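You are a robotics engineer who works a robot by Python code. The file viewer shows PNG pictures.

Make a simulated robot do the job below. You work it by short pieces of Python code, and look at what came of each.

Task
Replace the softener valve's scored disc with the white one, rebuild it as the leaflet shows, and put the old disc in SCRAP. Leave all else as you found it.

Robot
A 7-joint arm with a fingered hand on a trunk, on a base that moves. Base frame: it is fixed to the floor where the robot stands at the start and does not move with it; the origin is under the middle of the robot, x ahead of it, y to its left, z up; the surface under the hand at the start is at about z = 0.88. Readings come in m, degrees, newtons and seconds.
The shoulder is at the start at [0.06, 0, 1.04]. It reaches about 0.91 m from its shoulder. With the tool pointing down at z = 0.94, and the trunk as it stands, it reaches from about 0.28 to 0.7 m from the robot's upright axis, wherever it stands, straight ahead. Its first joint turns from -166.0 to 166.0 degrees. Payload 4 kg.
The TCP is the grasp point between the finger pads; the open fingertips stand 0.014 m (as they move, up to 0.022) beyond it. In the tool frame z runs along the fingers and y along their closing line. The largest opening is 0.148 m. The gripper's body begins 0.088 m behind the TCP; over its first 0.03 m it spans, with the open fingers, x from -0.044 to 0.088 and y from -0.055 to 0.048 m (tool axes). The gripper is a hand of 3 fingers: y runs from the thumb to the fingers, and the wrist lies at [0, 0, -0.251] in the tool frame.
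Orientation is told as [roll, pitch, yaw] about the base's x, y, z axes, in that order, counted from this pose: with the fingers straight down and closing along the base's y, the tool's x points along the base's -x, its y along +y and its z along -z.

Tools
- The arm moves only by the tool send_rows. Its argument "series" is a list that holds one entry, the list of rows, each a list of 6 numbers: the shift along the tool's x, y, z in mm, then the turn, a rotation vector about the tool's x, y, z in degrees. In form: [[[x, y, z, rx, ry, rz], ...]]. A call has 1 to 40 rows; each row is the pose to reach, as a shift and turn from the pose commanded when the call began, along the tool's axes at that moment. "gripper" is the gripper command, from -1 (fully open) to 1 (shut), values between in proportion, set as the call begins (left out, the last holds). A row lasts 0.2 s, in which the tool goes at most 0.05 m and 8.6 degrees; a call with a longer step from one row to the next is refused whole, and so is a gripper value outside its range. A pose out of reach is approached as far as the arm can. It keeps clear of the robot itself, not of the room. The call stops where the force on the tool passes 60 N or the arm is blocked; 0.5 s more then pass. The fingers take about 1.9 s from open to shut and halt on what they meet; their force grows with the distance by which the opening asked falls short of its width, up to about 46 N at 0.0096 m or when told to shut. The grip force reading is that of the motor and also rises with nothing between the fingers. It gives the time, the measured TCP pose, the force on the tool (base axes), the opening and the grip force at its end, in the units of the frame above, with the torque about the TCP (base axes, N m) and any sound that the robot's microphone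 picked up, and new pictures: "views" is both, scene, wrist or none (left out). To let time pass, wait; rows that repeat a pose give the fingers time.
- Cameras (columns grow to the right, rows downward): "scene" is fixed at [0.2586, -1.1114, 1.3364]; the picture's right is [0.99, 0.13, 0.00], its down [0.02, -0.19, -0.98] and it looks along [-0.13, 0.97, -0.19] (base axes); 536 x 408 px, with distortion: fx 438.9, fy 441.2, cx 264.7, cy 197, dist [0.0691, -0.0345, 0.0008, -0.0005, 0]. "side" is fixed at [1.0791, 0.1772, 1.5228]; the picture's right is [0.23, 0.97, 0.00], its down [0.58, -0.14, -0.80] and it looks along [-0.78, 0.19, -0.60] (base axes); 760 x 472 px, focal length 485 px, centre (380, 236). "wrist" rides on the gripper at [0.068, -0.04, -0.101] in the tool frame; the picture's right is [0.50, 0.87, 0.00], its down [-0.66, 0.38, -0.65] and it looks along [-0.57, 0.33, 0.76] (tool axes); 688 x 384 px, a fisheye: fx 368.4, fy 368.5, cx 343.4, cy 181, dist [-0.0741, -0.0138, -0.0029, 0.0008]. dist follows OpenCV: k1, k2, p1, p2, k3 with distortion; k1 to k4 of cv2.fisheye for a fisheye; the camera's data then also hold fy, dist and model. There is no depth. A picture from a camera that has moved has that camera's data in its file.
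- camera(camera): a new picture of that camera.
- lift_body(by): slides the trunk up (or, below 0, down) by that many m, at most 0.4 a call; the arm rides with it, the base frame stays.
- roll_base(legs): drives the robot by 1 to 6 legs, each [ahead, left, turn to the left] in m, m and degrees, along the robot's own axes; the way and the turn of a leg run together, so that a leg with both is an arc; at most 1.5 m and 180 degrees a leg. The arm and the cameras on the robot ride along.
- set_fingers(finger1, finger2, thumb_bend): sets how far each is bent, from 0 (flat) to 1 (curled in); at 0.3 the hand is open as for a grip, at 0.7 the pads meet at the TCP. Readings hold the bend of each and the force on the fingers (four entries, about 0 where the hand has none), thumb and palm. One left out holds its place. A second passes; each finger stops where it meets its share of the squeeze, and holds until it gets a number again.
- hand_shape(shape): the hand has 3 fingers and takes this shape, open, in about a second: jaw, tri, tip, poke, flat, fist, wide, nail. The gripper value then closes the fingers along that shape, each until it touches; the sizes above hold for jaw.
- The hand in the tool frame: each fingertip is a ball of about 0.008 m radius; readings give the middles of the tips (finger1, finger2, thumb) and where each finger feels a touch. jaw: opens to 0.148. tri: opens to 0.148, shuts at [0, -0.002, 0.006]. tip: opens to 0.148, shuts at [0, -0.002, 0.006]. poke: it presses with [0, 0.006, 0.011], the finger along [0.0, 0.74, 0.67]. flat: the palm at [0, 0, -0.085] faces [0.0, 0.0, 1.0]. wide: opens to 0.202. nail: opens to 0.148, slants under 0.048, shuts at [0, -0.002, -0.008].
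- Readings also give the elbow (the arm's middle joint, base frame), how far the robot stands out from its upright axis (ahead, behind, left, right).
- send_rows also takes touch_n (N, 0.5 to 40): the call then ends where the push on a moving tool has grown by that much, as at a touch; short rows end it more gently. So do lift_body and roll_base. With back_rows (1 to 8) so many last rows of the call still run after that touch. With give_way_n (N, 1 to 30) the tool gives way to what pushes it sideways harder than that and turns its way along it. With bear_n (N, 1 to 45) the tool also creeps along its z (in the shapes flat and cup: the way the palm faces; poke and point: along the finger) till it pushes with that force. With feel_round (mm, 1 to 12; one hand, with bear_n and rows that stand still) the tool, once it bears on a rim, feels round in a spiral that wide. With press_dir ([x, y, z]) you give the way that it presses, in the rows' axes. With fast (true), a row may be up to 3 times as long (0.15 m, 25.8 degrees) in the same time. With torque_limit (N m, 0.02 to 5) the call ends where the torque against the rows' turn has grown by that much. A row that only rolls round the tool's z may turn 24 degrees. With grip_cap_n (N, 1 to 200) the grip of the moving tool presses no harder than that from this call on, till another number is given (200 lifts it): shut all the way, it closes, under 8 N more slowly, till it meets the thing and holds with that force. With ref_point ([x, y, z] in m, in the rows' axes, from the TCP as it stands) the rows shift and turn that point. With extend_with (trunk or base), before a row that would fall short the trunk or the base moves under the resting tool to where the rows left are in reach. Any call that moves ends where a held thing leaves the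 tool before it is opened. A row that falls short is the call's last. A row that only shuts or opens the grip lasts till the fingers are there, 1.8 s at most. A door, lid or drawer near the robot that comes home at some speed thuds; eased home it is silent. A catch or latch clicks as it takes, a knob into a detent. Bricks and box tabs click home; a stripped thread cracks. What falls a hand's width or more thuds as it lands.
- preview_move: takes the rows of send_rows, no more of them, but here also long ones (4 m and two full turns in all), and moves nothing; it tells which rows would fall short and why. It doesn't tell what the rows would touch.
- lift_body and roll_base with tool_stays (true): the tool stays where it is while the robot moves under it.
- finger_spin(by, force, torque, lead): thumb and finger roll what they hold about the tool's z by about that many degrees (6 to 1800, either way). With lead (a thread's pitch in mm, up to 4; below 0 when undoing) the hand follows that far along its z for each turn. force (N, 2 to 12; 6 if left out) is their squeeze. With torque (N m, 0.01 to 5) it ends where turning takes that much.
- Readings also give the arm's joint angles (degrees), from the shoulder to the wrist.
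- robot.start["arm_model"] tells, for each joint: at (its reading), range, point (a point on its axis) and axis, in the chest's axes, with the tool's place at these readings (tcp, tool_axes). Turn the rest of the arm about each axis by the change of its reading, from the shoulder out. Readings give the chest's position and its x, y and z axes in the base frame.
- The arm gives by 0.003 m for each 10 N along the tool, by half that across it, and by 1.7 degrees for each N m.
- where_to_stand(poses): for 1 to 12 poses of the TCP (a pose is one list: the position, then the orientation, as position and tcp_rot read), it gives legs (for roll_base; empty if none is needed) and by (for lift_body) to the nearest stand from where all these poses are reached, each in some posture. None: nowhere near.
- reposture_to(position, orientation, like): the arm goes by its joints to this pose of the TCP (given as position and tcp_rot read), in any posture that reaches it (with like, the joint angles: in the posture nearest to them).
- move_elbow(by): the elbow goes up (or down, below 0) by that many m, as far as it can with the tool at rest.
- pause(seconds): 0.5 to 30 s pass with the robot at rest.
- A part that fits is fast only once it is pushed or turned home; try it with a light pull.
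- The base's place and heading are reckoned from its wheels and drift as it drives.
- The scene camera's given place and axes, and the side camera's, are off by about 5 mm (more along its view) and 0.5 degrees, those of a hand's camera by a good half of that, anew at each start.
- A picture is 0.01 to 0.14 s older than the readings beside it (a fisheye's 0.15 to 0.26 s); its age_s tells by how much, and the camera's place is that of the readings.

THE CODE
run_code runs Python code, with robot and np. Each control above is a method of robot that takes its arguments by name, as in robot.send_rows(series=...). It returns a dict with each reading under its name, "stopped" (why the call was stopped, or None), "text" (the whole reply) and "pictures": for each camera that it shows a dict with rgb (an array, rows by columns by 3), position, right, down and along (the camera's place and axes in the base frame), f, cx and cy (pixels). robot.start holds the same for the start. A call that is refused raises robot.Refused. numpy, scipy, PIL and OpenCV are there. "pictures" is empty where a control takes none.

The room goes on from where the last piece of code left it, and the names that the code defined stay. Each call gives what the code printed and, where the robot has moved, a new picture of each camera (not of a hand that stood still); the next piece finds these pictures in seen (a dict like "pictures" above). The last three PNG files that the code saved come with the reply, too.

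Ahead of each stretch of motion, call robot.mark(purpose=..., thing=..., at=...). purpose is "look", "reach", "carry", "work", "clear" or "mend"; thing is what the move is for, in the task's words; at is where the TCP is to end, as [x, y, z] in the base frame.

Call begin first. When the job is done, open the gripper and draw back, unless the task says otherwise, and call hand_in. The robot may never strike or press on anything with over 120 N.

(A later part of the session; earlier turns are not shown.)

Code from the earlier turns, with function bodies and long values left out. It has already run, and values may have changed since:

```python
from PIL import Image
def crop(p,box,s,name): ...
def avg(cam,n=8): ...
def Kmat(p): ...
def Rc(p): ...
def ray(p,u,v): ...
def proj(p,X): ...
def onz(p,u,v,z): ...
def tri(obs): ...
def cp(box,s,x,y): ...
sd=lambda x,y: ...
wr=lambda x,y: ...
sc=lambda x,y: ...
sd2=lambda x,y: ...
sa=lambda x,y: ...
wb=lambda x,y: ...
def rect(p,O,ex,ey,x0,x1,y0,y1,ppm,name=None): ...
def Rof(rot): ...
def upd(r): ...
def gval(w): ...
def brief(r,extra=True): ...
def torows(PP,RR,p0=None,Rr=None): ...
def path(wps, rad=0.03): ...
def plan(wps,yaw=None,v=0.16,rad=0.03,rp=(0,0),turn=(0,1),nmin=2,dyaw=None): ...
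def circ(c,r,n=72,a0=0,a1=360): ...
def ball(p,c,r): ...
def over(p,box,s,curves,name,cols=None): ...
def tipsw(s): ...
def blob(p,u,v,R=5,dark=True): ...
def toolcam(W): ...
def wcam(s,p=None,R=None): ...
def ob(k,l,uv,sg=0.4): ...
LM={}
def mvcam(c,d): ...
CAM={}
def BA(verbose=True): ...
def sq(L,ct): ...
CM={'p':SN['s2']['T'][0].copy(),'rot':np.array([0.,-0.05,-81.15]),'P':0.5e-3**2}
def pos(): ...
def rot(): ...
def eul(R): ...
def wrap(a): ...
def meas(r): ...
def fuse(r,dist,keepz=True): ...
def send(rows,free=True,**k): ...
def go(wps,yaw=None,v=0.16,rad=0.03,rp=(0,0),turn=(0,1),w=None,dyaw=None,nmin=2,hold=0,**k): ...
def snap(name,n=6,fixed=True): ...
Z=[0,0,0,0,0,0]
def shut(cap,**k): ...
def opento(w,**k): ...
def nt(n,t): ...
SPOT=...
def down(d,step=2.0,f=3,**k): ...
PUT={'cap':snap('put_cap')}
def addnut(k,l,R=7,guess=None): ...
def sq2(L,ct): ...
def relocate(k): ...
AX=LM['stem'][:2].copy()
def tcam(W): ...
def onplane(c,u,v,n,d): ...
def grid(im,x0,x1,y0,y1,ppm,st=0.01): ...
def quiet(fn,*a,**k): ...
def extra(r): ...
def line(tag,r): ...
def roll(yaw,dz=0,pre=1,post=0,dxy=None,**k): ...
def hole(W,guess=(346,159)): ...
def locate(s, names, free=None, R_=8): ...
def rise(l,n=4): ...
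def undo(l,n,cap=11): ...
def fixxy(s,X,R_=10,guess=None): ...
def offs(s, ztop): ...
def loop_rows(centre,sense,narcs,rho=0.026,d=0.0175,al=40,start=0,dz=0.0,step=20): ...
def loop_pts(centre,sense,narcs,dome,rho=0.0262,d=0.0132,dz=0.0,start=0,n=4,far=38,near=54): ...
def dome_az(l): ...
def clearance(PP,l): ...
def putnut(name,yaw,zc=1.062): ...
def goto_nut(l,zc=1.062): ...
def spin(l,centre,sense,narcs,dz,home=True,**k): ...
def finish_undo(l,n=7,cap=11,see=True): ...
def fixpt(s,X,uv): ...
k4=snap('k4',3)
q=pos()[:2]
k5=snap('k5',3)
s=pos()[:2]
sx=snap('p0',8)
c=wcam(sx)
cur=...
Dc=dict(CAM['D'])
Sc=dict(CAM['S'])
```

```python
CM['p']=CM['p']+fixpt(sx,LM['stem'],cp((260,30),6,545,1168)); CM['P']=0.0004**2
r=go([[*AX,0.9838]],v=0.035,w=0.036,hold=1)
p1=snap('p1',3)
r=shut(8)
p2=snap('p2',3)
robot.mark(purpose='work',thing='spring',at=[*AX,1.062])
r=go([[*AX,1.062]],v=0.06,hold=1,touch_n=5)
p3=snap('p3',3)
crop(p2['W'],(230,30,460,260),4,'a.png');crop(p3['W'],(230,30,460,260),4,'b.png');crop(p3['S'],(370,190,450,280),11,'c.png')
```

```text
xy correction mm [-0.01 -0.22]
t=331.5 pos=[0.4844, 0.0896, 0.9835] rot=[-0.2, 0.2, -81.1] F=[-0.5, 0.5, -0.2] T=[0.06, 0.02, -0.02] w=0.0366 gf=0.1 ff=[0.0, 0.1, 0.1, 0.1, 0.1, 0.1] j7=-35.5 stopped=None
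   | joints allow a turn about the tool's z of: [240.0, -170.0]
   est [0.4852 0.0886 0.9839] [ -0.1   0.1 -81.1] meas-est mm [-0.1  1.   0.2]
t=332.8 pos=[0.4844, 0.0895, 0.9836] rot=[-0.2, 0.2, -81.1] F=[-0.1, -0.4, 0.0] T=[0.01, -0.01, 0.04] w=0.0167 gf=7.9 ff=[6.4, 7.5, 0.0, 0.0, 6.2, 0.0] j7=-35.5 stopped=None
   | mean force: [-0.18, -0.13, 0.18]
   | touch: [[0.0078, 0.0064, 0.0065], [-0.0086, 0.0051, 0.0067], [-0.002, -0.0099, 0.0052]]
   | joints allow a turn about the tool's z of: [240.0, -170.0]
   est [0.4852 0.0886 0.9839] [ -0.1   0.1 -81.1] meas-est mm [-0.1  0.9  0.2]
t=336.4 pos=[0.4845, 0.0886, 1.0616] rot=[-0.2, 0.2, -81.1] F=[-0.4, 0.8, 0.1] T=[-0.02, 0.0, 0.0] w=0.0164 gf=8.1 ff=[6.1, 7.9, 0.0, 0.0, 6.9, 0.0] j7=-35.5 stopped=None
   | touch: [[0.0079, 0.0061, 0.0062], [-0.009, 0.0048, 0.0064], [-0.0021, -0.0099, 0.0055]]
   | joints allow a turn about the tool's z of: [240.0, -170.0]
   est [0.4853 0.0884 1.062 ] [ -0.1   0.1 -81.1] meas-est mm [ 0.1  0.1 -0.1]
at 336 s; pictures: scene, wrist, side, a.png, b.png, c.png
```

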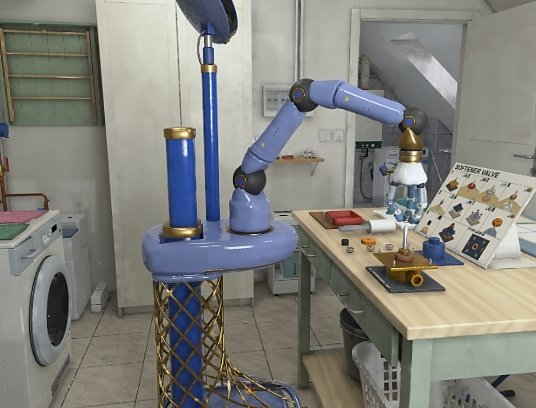

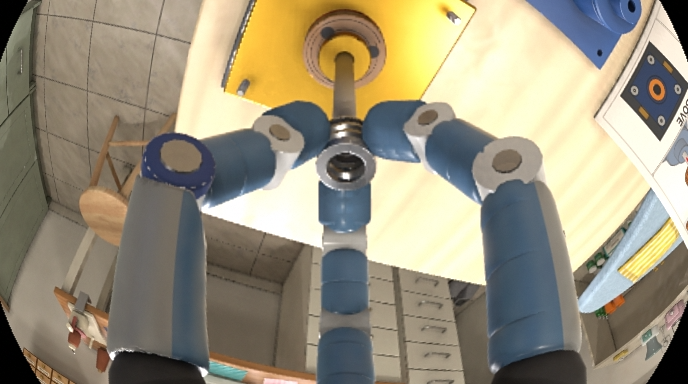

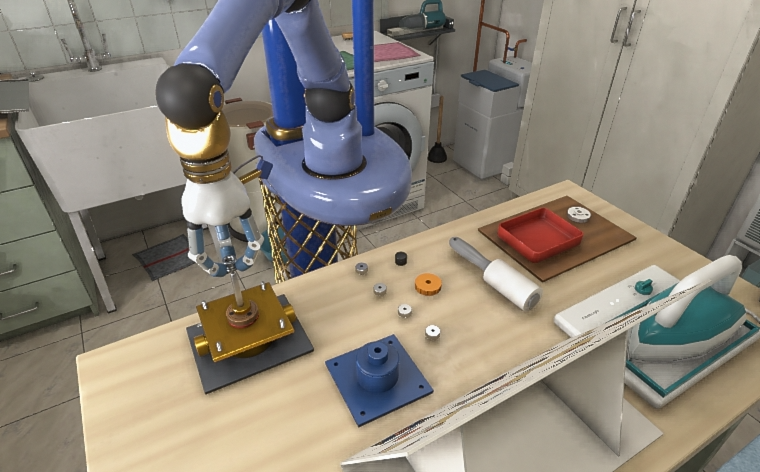

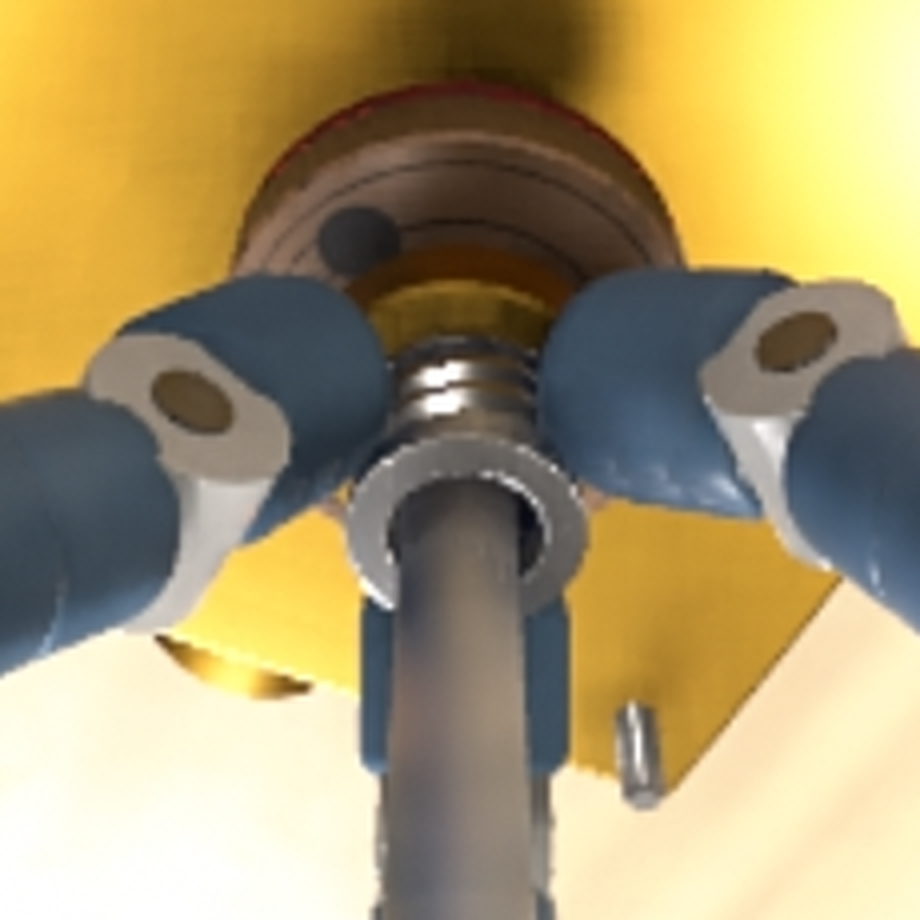

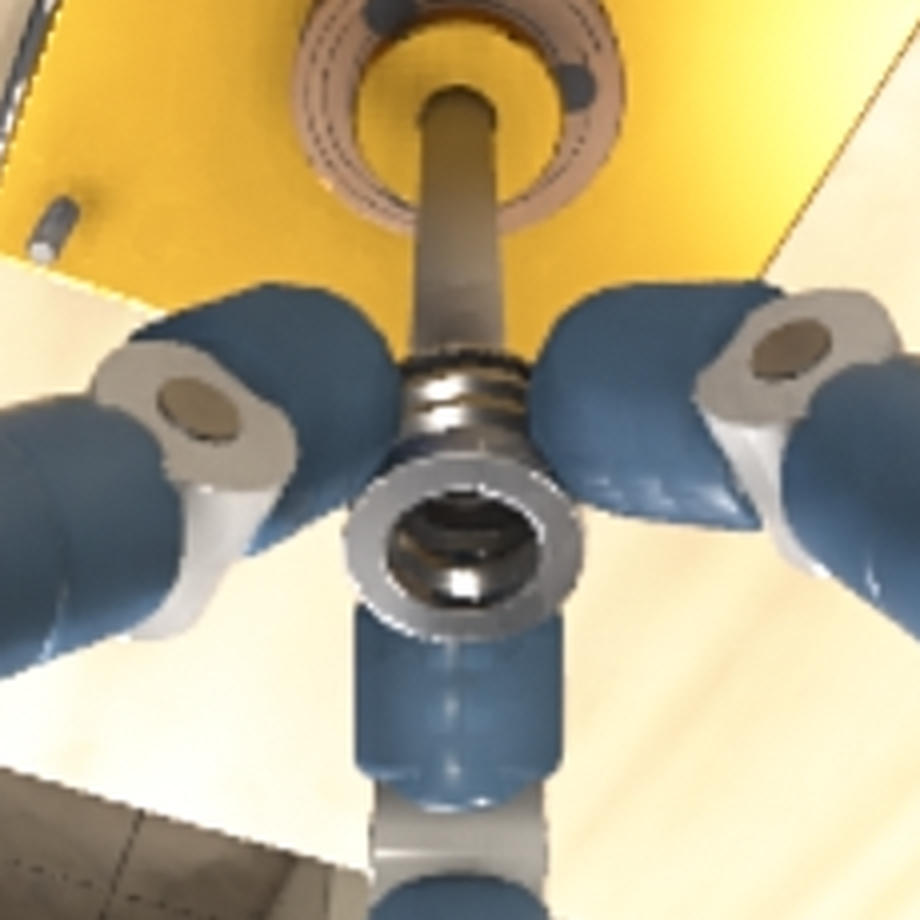

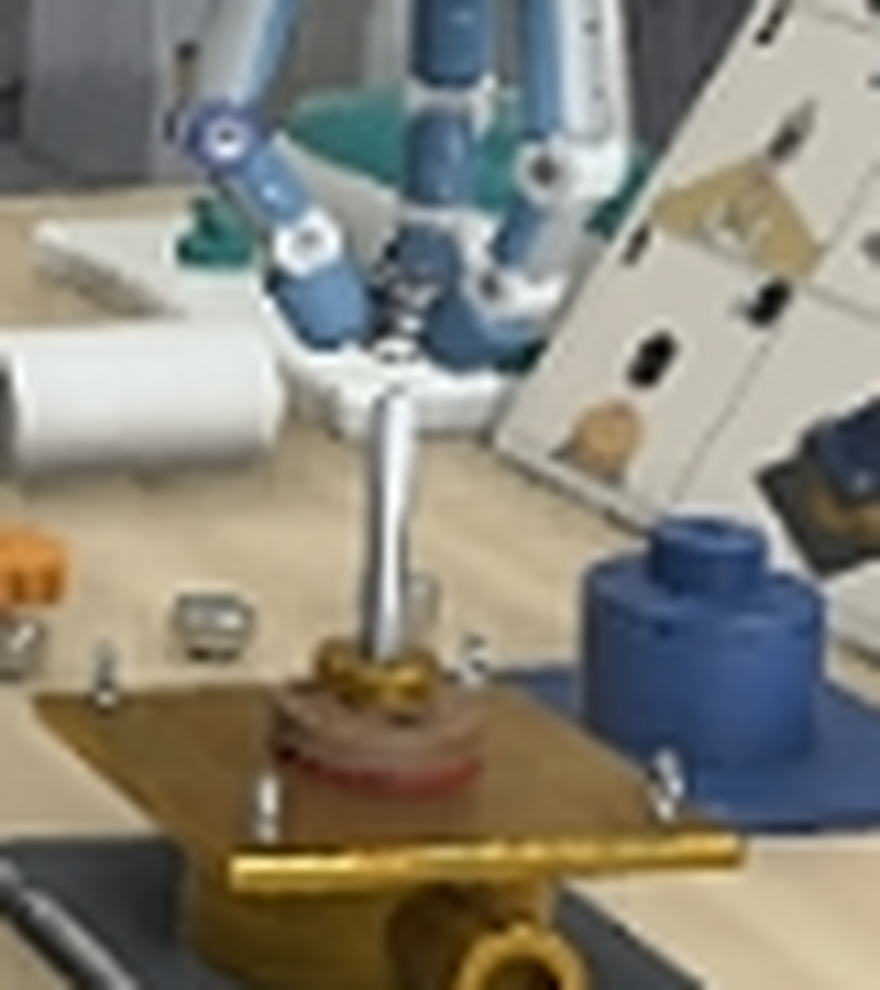

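```python
s=SPOT['spring']; q=pos()[:2]
robot.mark(purpose='carry',thing='spring',at=[*s,0.897])
r=go([[*(q*0.35+s*0.65),1.058],[*s,0.99],[*s,0.904]],v=0.18,rad=[0.04,0.04])
r=down(0.012,step=1.2,f=2)
robot.mark(purpose='clear',thing='spring',at=pos().round(4).tolist())
r=opento(0.042)
PUT['spring']=snap('put_spring'); crop(PUT['spring']['W'],(230,30,460,260),4,'a.png')
```

```text
t=339.1 pos=[0.3884, 0.2397, 0.9026] rot=[0.1, 0.1, -81.1] F=[0.0, 0.2, 0.8] T=[-0.02, 0.01, 0.0] w=0.0164 gf=8.0 ff=[6.3, 8.2, 0.0, 0.1, 6.4, 0.0] j7=-20.0 stopped=None
   | touch: [[0.0071, 0.0059, 0.0068], [-0.0086, 0.0052, 0.0062], [-0.002, -0.0097, 0.0047]]
   | joints allow a turn about the tool's z of: [250.0, -210.0]
   est [0.3885 0.2397 0.9038] [  0.    0.  -81.1] meas-est mm [ 0.4  0.1 -0.2]
t=341.4 pos=[0.3879, 0.2394, 0.8959] rot=[0.1, 0.1, -81.1] F=[0.7, 0.8, 2.1] T=[0.0, -0.01, 0.02] w=0.0164 gf=8.1 ff=[6.6, 9.8, 0.0, 0.1, 6.2, 0.0] j7=-20.0 stopped=stopped in row 9: the force on the tool changed by as much as was asked; the commanded pose now lies on the row's line, as far along as the tool got
   | touch: [[0.0077, 0.0057, 0.0064], [-0.0095, 0.0049, 0.0058], [-0.0021, -0.0102, 0.0043]]
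   | joints allow a turn about the tool's z of: [250.0, -210.0]
   | stopped in row 9: the force on the tool changed by as much as was asked; the commanded pose now lies on the row's line, as far along as the tool got
   est [0.3885 0.2397 0.8964] [  0.    0.  -81.1] meas-est mm [ 0.1 -0.1  0. ]
t=343.1 pos=[0.388, 0.2395, 0.8961] rot=[0.1, 0.1, -81.1] F=[0.6, 0.1, 1.6] T=[0.06, -0.04, -0.02] w=0.0422 gf=0.1 ff=[1.0, 0.1, 0.0, 0.0, 0.0, 0.1] j7=-20.0 stopped=None
   | mean force: [-0.23, 0.04, 1.01]
   | touch: [[0.0248, 0.0142, 0.0146], -, -]
   | joints allow a turn about the tool's z of: [250.0, -210.0]
   est [0.3885 0.2397 0.8964] [  0.    0.  -81.1] meas-est mm [ 0.2 -0.   0.2]
at 343 s; pictures: scene, wrist, side, a.png
```

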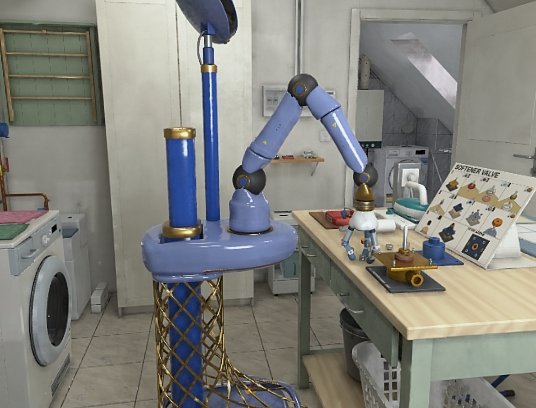

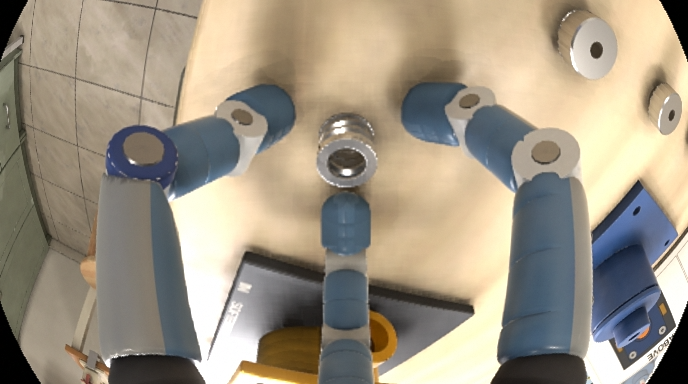

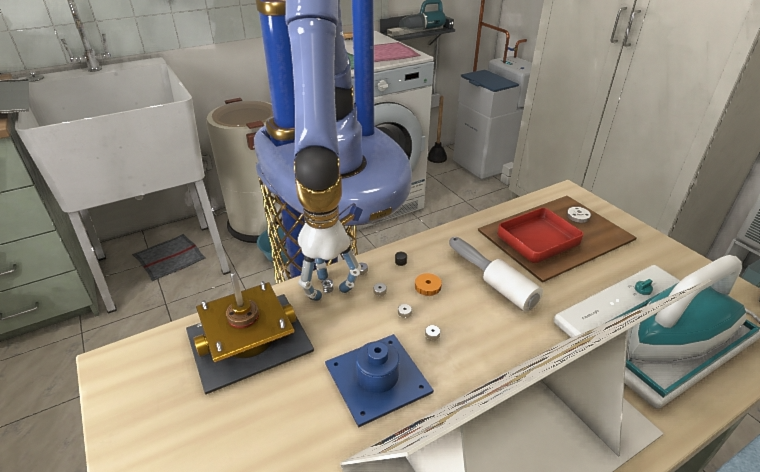

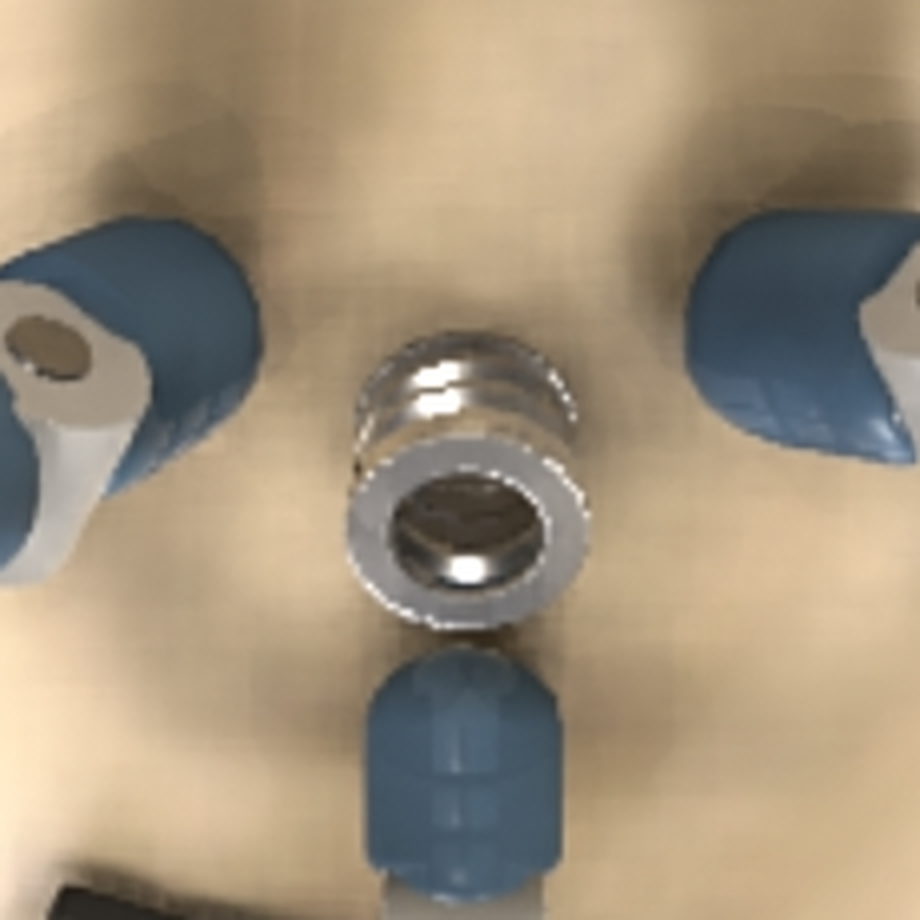

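```python
S,_=avg('scene',12); D,_=avg('side',12)
A=np.array(crop(S,(388,240,422,268),20,'a.png')); B=np.array(crop(D,(224,298,258,326),20,'a.png'))
A=np.clip((A/255.)**0.7*255,0,255).astype(np.uint8);B=np.clip((B/255.)**0.7*255,0,255).astype(np.uint8)
C=np.array(crop(D,(562,200,596,228),20,'a.png')); E=np.array(crop(k5['W'],(0,235,68,291),10,'a.png'))
Image.fromarray(np.vstack([np.hstack([A,B]),np.hstack([C,E])])).save('a.png')
s=pos()[:2]
robot.mark(purpose='reach',thing='brass washer',at=[*AX,0.9715])
r=go([[*s,1.0],[*(AX*0.35+s*0.65),1.064],[*AX,1.066],[*AX,0.99]],yaw=-81,v=0.18,rad=[0.04,0.04,0.02],hold=2)
sx=snap('q0',8); c=wcam(sx)
cur=[[LM['stem']],circ([*AX,0.946],0.025),circ([*AX,0.956],0.025),circ([*AX,0.960],0.0147),circ([*AX,0.967],0.0147)]
over(c,(260,30,430,290),5,cur,'b.png');
```

```text
t=346.4 pos=[0.4853, 0.0887, 0.9907] rot=[0.2, -0.1, -81.1] F=[-0.6, 0.1, -0.7] T=[0.03, 0.01, 0.0] w=0.0419 gf=0.1 ff=[0.0, 0.1, 0.0, 0.0, 0.0, 0.0] j7=-36.3 stopped=None
   | mean force: [0.26, -0.39, -0.65]
   | joints allow a turn about the tool's z of: [240.0, -170.0]
   est [0.4855 0.0883 0.9906] [  0.1  -0.  -81. ] meas-est mm [ 0.2 -0.   0.5]
at 346 s; pictures: scene, wrist, side, a.png, b.png
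```

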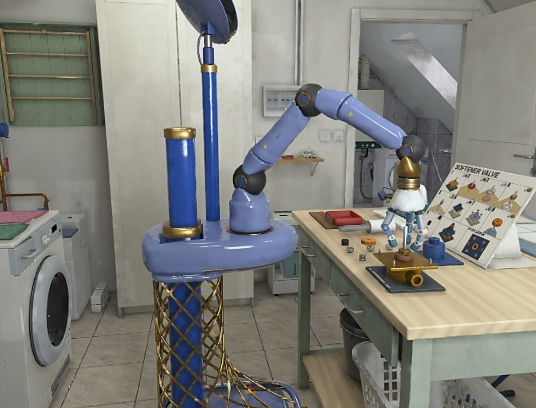

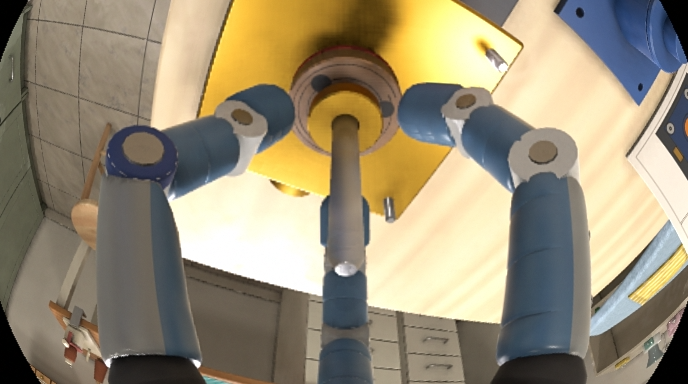

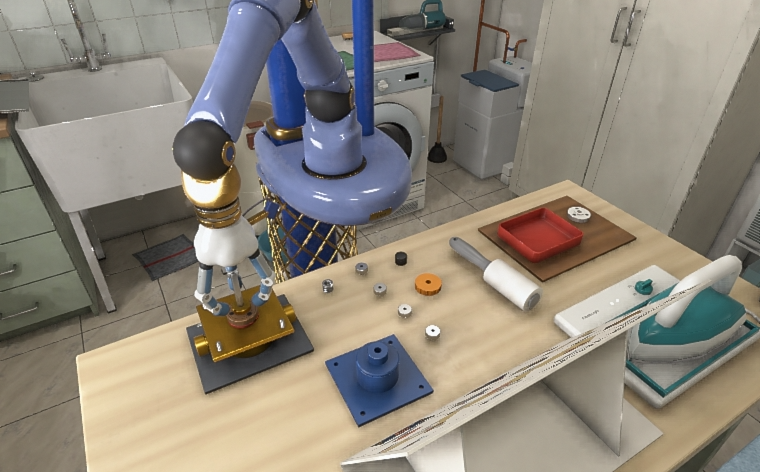

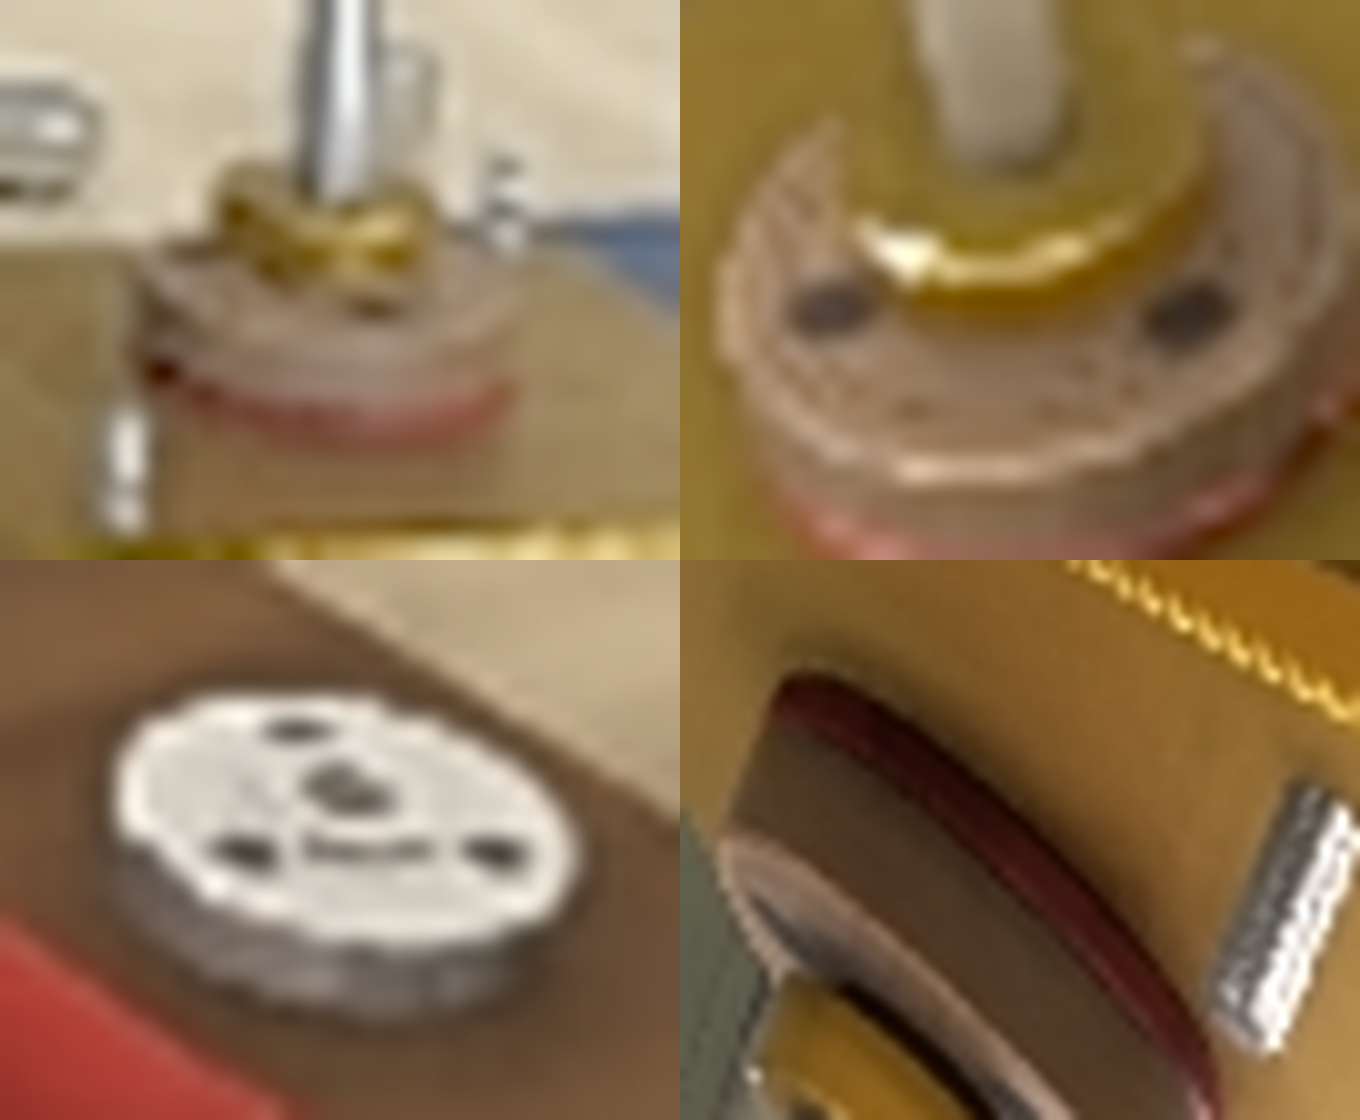

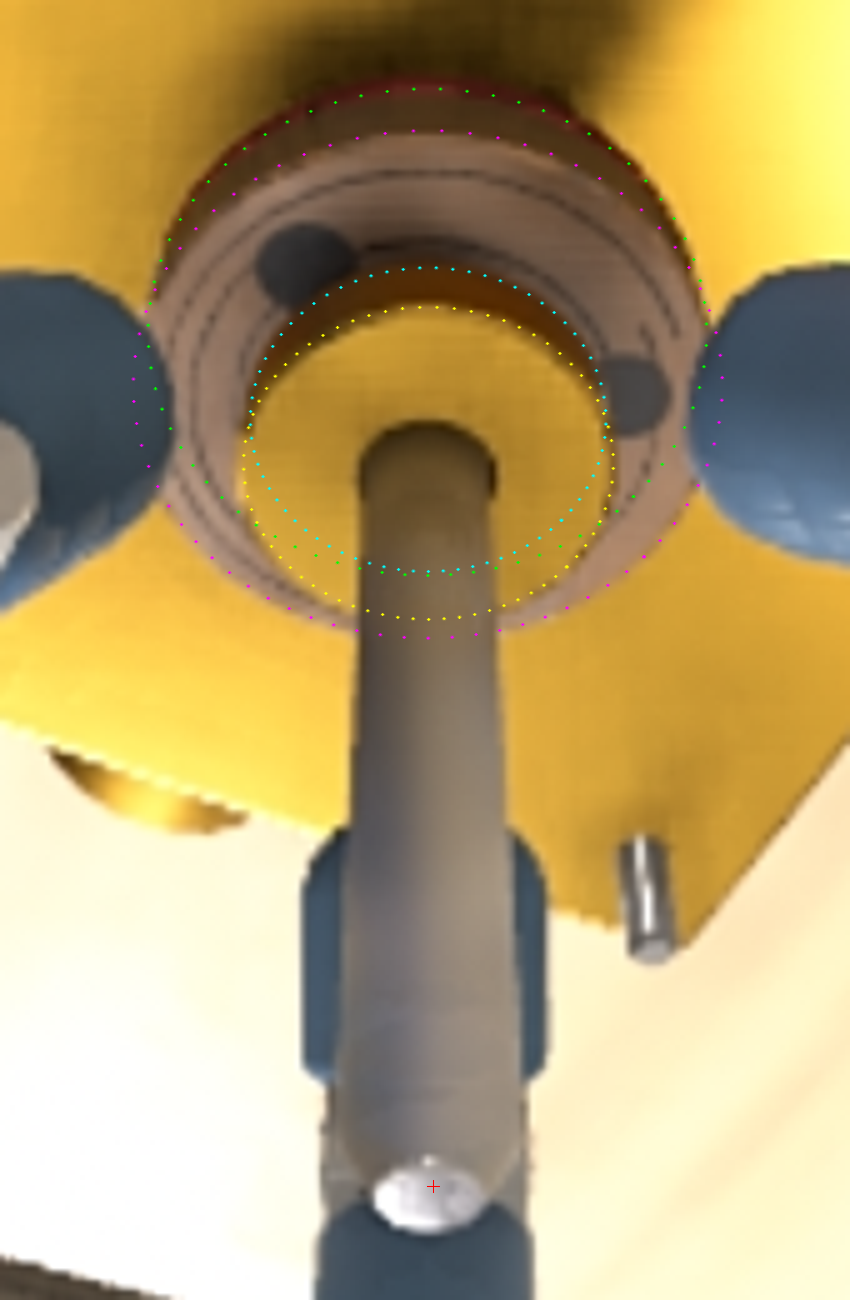

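```python
e=fixpt(sx,LM['stem'],cp((260,30),5,430,1194))
CM['p']=CM['p']+0.5*e; CM['P']=0.0004**2
r=go([[*AX,0.9706]],v=0.035,hold=1)
r=shut(7)
q2=snap('q2',3)
robot.mark(purpose='work',thing='brass washer',at=[*AX,1.062])
r=go([[*AX,1.06]],v=0.06,hold=1,touch_n=5)
q3=snap('q3',3)
crop(q2['W'],(230,30,460,260),4,'a.png');crop(q3['W'],(230,0,460,230),4,'b.png');crop(q3['S'],(370,190,450,280),11,'c.png')
```

```text
xy correction mm [-0.29  0.63]
t=347.8 pos=[0.4846, 0.0898, 0.9706] rot=[0.2, -0.1, -81.1] F=[-0.2, 0.1, 0.0] T=[0.04, -0.02, 0.01] w=0.0419 gf=0.2 ff=[0.1, 0.0, 0.0, 0.0, 0.0, 0.0] j7=-36.4 stopped=None
   | joints allow a turn about the tool's z of: [240.0, -170.0]
   est [0.4851 0.0885 0.9706] [  0.1  -0.  -81.1] meas-est mm [-0.5  0.7  0.1]
t=348.7 pos=[0.4852, 0.0886, 0.9701] rot=[0.2, 0.0, -81.1] F=[0.5, 0.6, 1.9] T=[0.02, -0.06, -0.01] w=0.0324 gf=6.5 ff=[3.7, 2.6, 0.1, 0.0, 1.6, 0.0] j7=-36.5 stopped=None
   | mean force: [0.6, 0.19, 1.49]
   | touch: [[0.021, 0.0137, 0.0153], [-0.0186, 0.0159, 0.0142], [0.0043, -0.0241, 0.0156]]
   | joints allow a turn about the tool's z of: [240.0, -170.0]
   est [0.4851 0.0885 0.9706] [  0.1  -0.  -81.1] meas-est mm [ 0.4  0.1 -0.2]
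t=352.8 pos=[0.4852, 0.0875, 1.0583] rot=[0.2, -0.1, -81.1] F=[-0.4, -0.3, -0.5] T=[-0.01, 0.0, 0.01] w=0.0312 gf=6.6 ff=[6.7, 6.7, 0.0, 0.1, 6.0, 0.1] j7=-36.2 stopped=None
   | touch: [[0.0205, 0.0117, 0.0151], [-0.0182, 0.0162, 0.0152], [0.0051, -0.0253, 0.0151]]
   | joints allow a turn about the tool's z of: [240.0, -170.0]
   est [0.4853 0.0882 1.0597] [  0.1  -0.  -81.1] meas-est mm [ 0.  -0.2 -0.7]
at 353 s; pictures: scene, wrist, side, a.png, b.png, c.png
```

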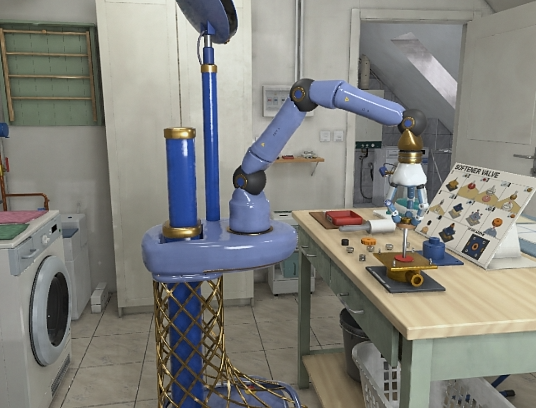

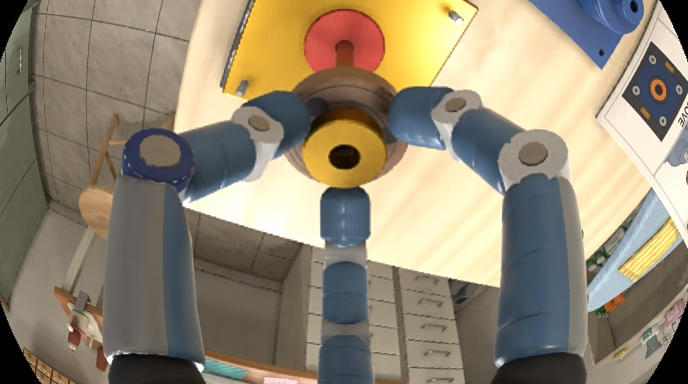

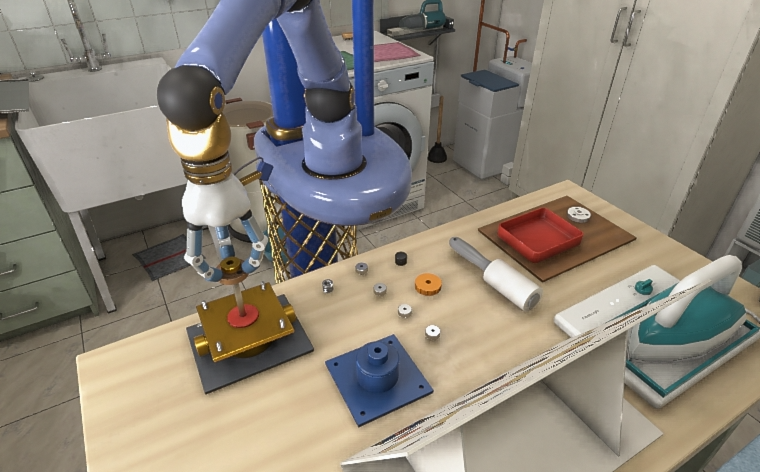

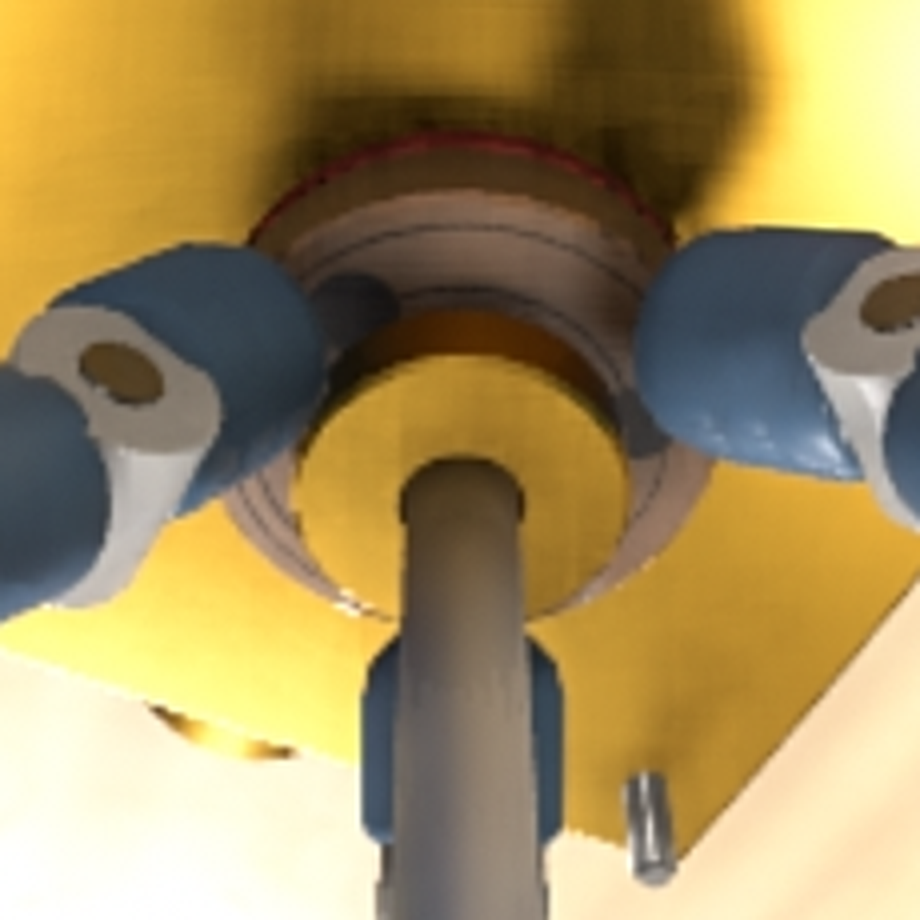

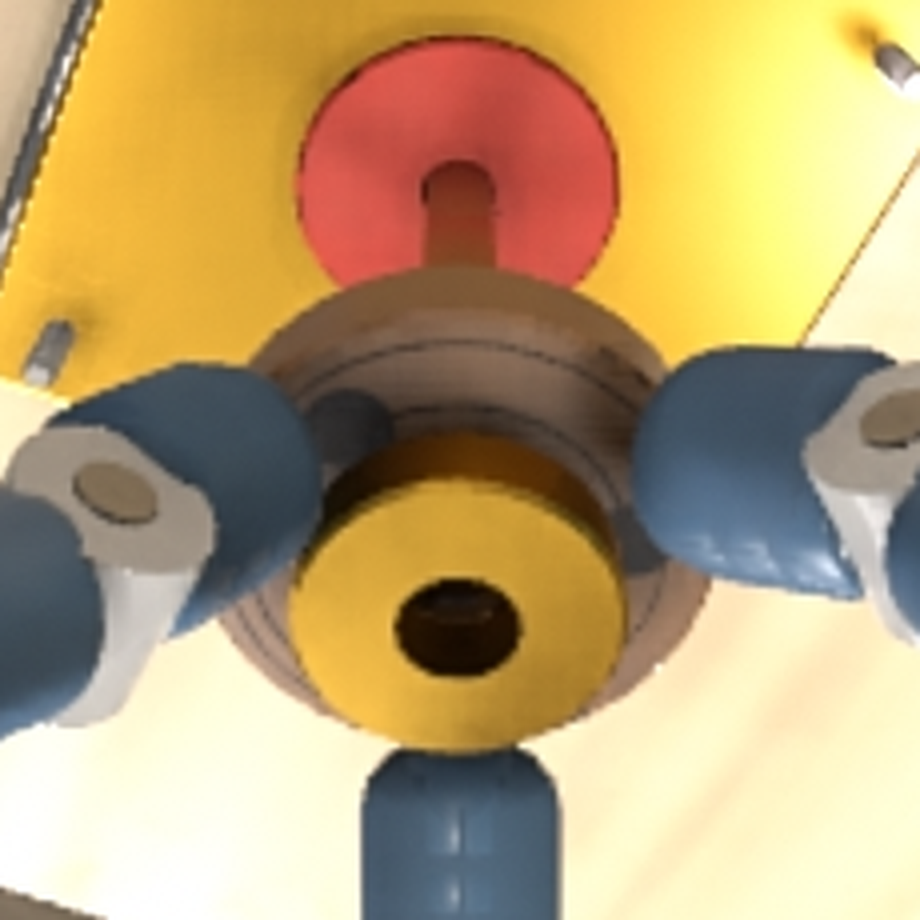

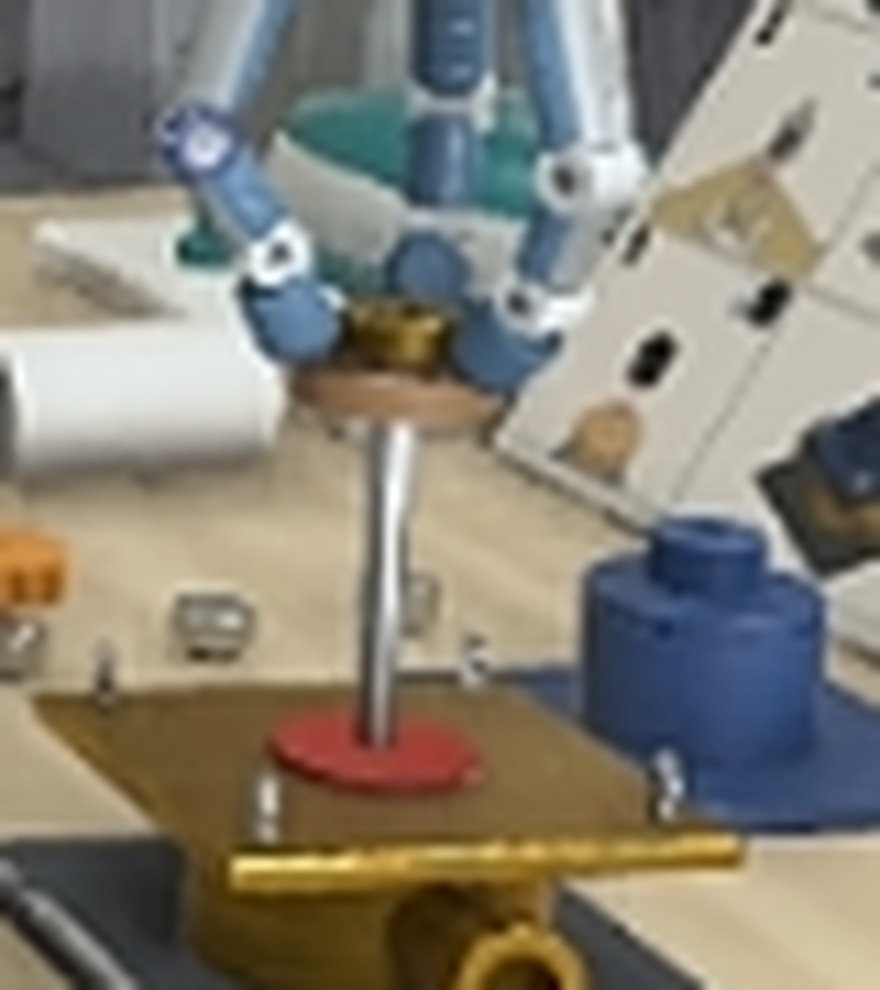

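```python
robot.mark(purpose='mend',thing='brass washer',at=[*AX,0.971])
zs=[2,4,7,11,15,20,25,30,35,40,45,50,55,60,65,70,75,79,82,85,87,88.5]
r=send([[0,0,z,0,0,0] for z in zs],touch_n=2.5)
q4=snap('q4',3); crop(q4['W'],(230,30,460,260),4,'a.png')
```

```text
t=357.7 pos=[0.4834, 0.0883, 0.9701] rot=[0.2, -0.1, -81.1] F=[0.0, 0.5, -0.3] T=[0.0, -0.01, 0.02] w=0.0312 gf=7.0 ff=[6.5, 6.7, 0.1, 0.0, 6.1, 0.0] j7=-36.5 stopped=None
   | touch: [[0.0207, 0.0114, 0.0153], [-0.0185, 0.0158, 0.0153], [0.0047, -0.0254, 0.0149]]
   | joints allow a turn about the tool's z of: [240.0, -170.0]
   est [0.4851 0.0882 0.971 ] [  0.1  -0.1 -81.1] meas-est mm [-0.4  0.  -0.3]
at 358 s; pictures: scene, wrist, side, a.png
```

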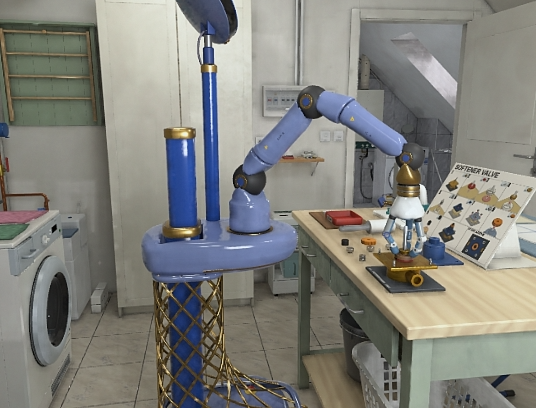

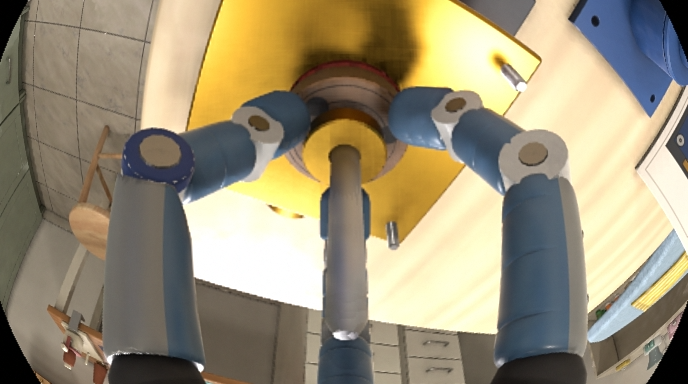

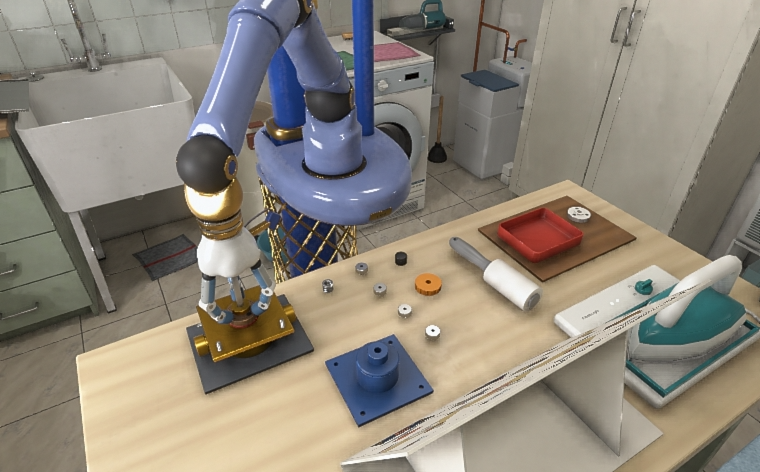

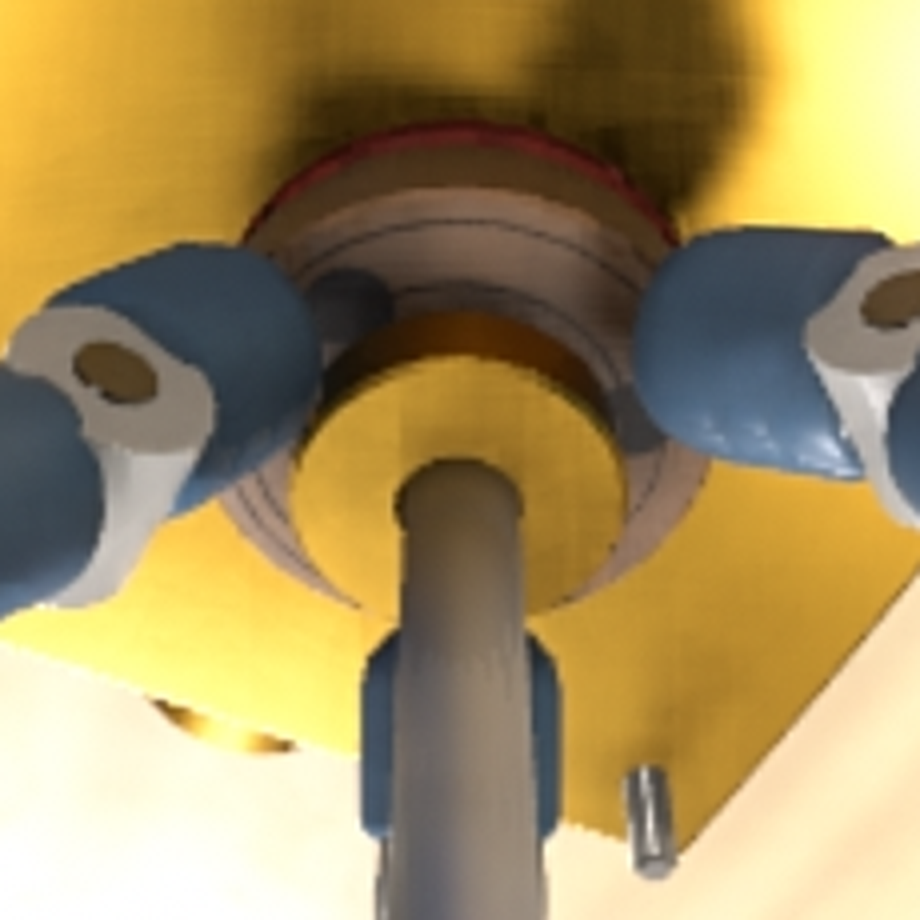

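```python
r=send([Z,[0,0,-1.5,0,0,0],[0,0,-1.5,0,0,0]],gripper=gval(0.037),free=False)
r=shut(7); print(r['fingertips'])
q5=snap('q5',3); crop(q5['W'],(230,30,460,260),4,'a.png')
```

```text
t=359.0 pos=[0.4861, 0.0875, 0.9715] rot=[0.2, -0.1, -81.1] F=[-0.3, -0.3, 1.1] T=[-0.03, -0.01, -0.05] w=0.0376 gf=0.2 ff=[0.0, 0.0, 0.0, 0.1, 0.0, 0.0] j7=-36.5 stopped=None
   | joints allow a turn about the tool's z of: [240.0, -170.0]
   est [0.4851 0.0882 0.9725] [  0.1  -0.1 -81.1] meas-est mm [ 1.4 -0.  -0.5]
t=360.1 pos=[0.4861, 0.0875, 0.9712] rot=[0.2, -0.1, -81.1] F=[-0.4, -0.3, -0.4] T=[0.0, -0.02, -0.03] w=0.0265 gf=6.9 ff=[5.5, 5.7, 0.0, 0.0, 5.8, 0.1] j7=-36.5 stopped=None
   | mean force: [0.12, -0.11, 0.23]
   | touch: [[0.0145, 0.0061, 0.005], [-0.011, 0.007, 0.0065], [0.0008, -0.0159, 0.0059]]
   | joints allow a turn about the tool's z of: [240.0, -170.0]
   est [0.4851 0.0882 0.9725] [  0.1  -0.1 -81.1] meas-est mm [ 1.4 -0.  -0.8]
[[0.0179, 0.0101, 0.0055], [-0.0167, 0.0092, 0.005], [0.0002, -0.021, 0.006]]
at 360 s; pictures: scene, wrist, side, a.png
```

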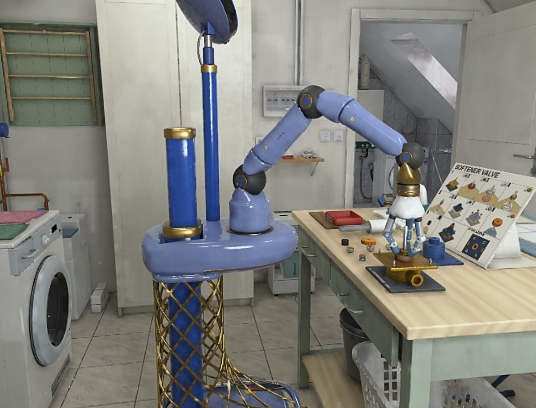

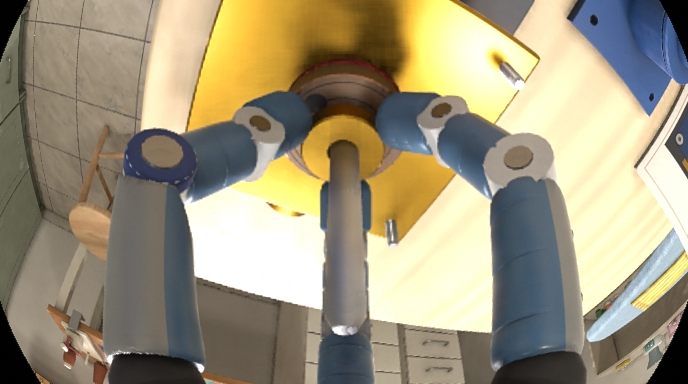

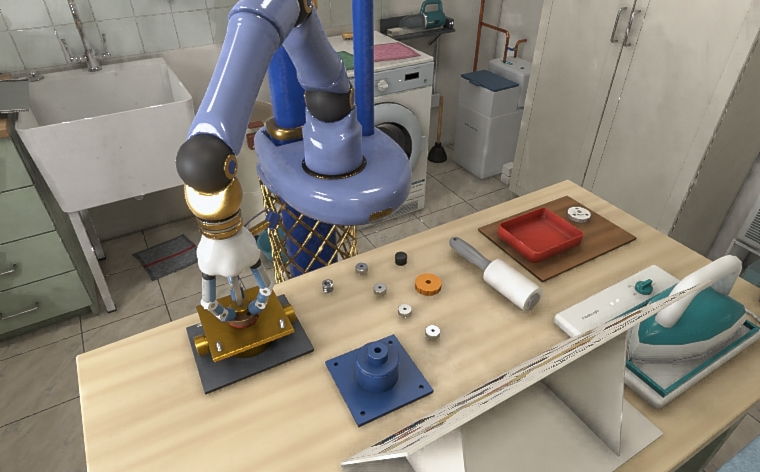

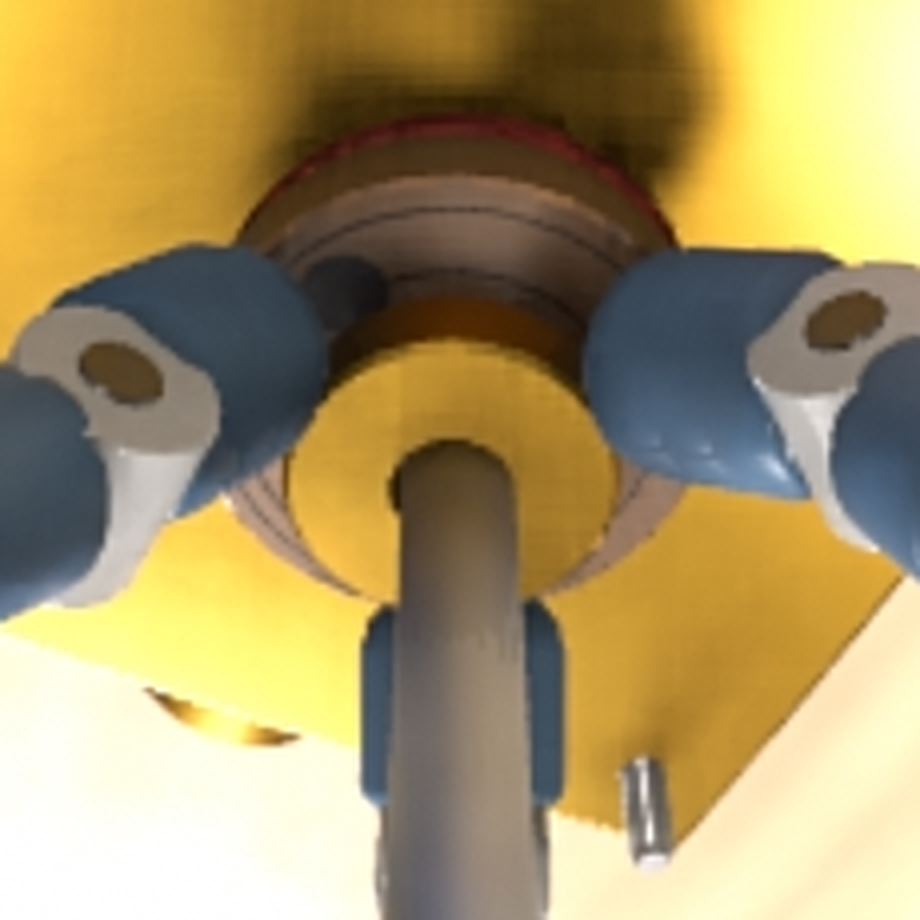

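```python
robot.mark(purpose='work',thing='brass washer',at=[*AX,1.06])
r=go([[*pos()[:2],1.06]],v=0.06,hold=1,touch_n=5)
q6=snap('q6',3)
crop(q6['W'],(230,0,460,230),4,'b.png');crop(q6['S'],(370,190,450,280),11,'c.png')
```

```text
t=364.2 pos=[0.4854, 0.0873, 1.0586] rot=[0.2, -0.1, -81.1] F=[0.9, -0.7, -0.3] T=[0.02, 0.01, 0.02] w=0.0277 gf=6.9 ff=[5.7, 5.2, 0.1, 0.1, 6.2, 0.1] j7=-36.2 stopped=None
   | touch: [[0.0138, 0.0059, 0.0052], [-0.0112, 0.0072, 0.0048], [0.0015, -0.0167, 0.0049]]
   | joints allow a turn about the tool's z of: [240.0, -170.0]
   est [0.4853 0.088  1.0596] [  0.1  -0.  -81.1] meas-est mm [ 0.3 -0.4 -0.6]
at 364 s; pictures: scene, wrist, side, b.png, c.png
```

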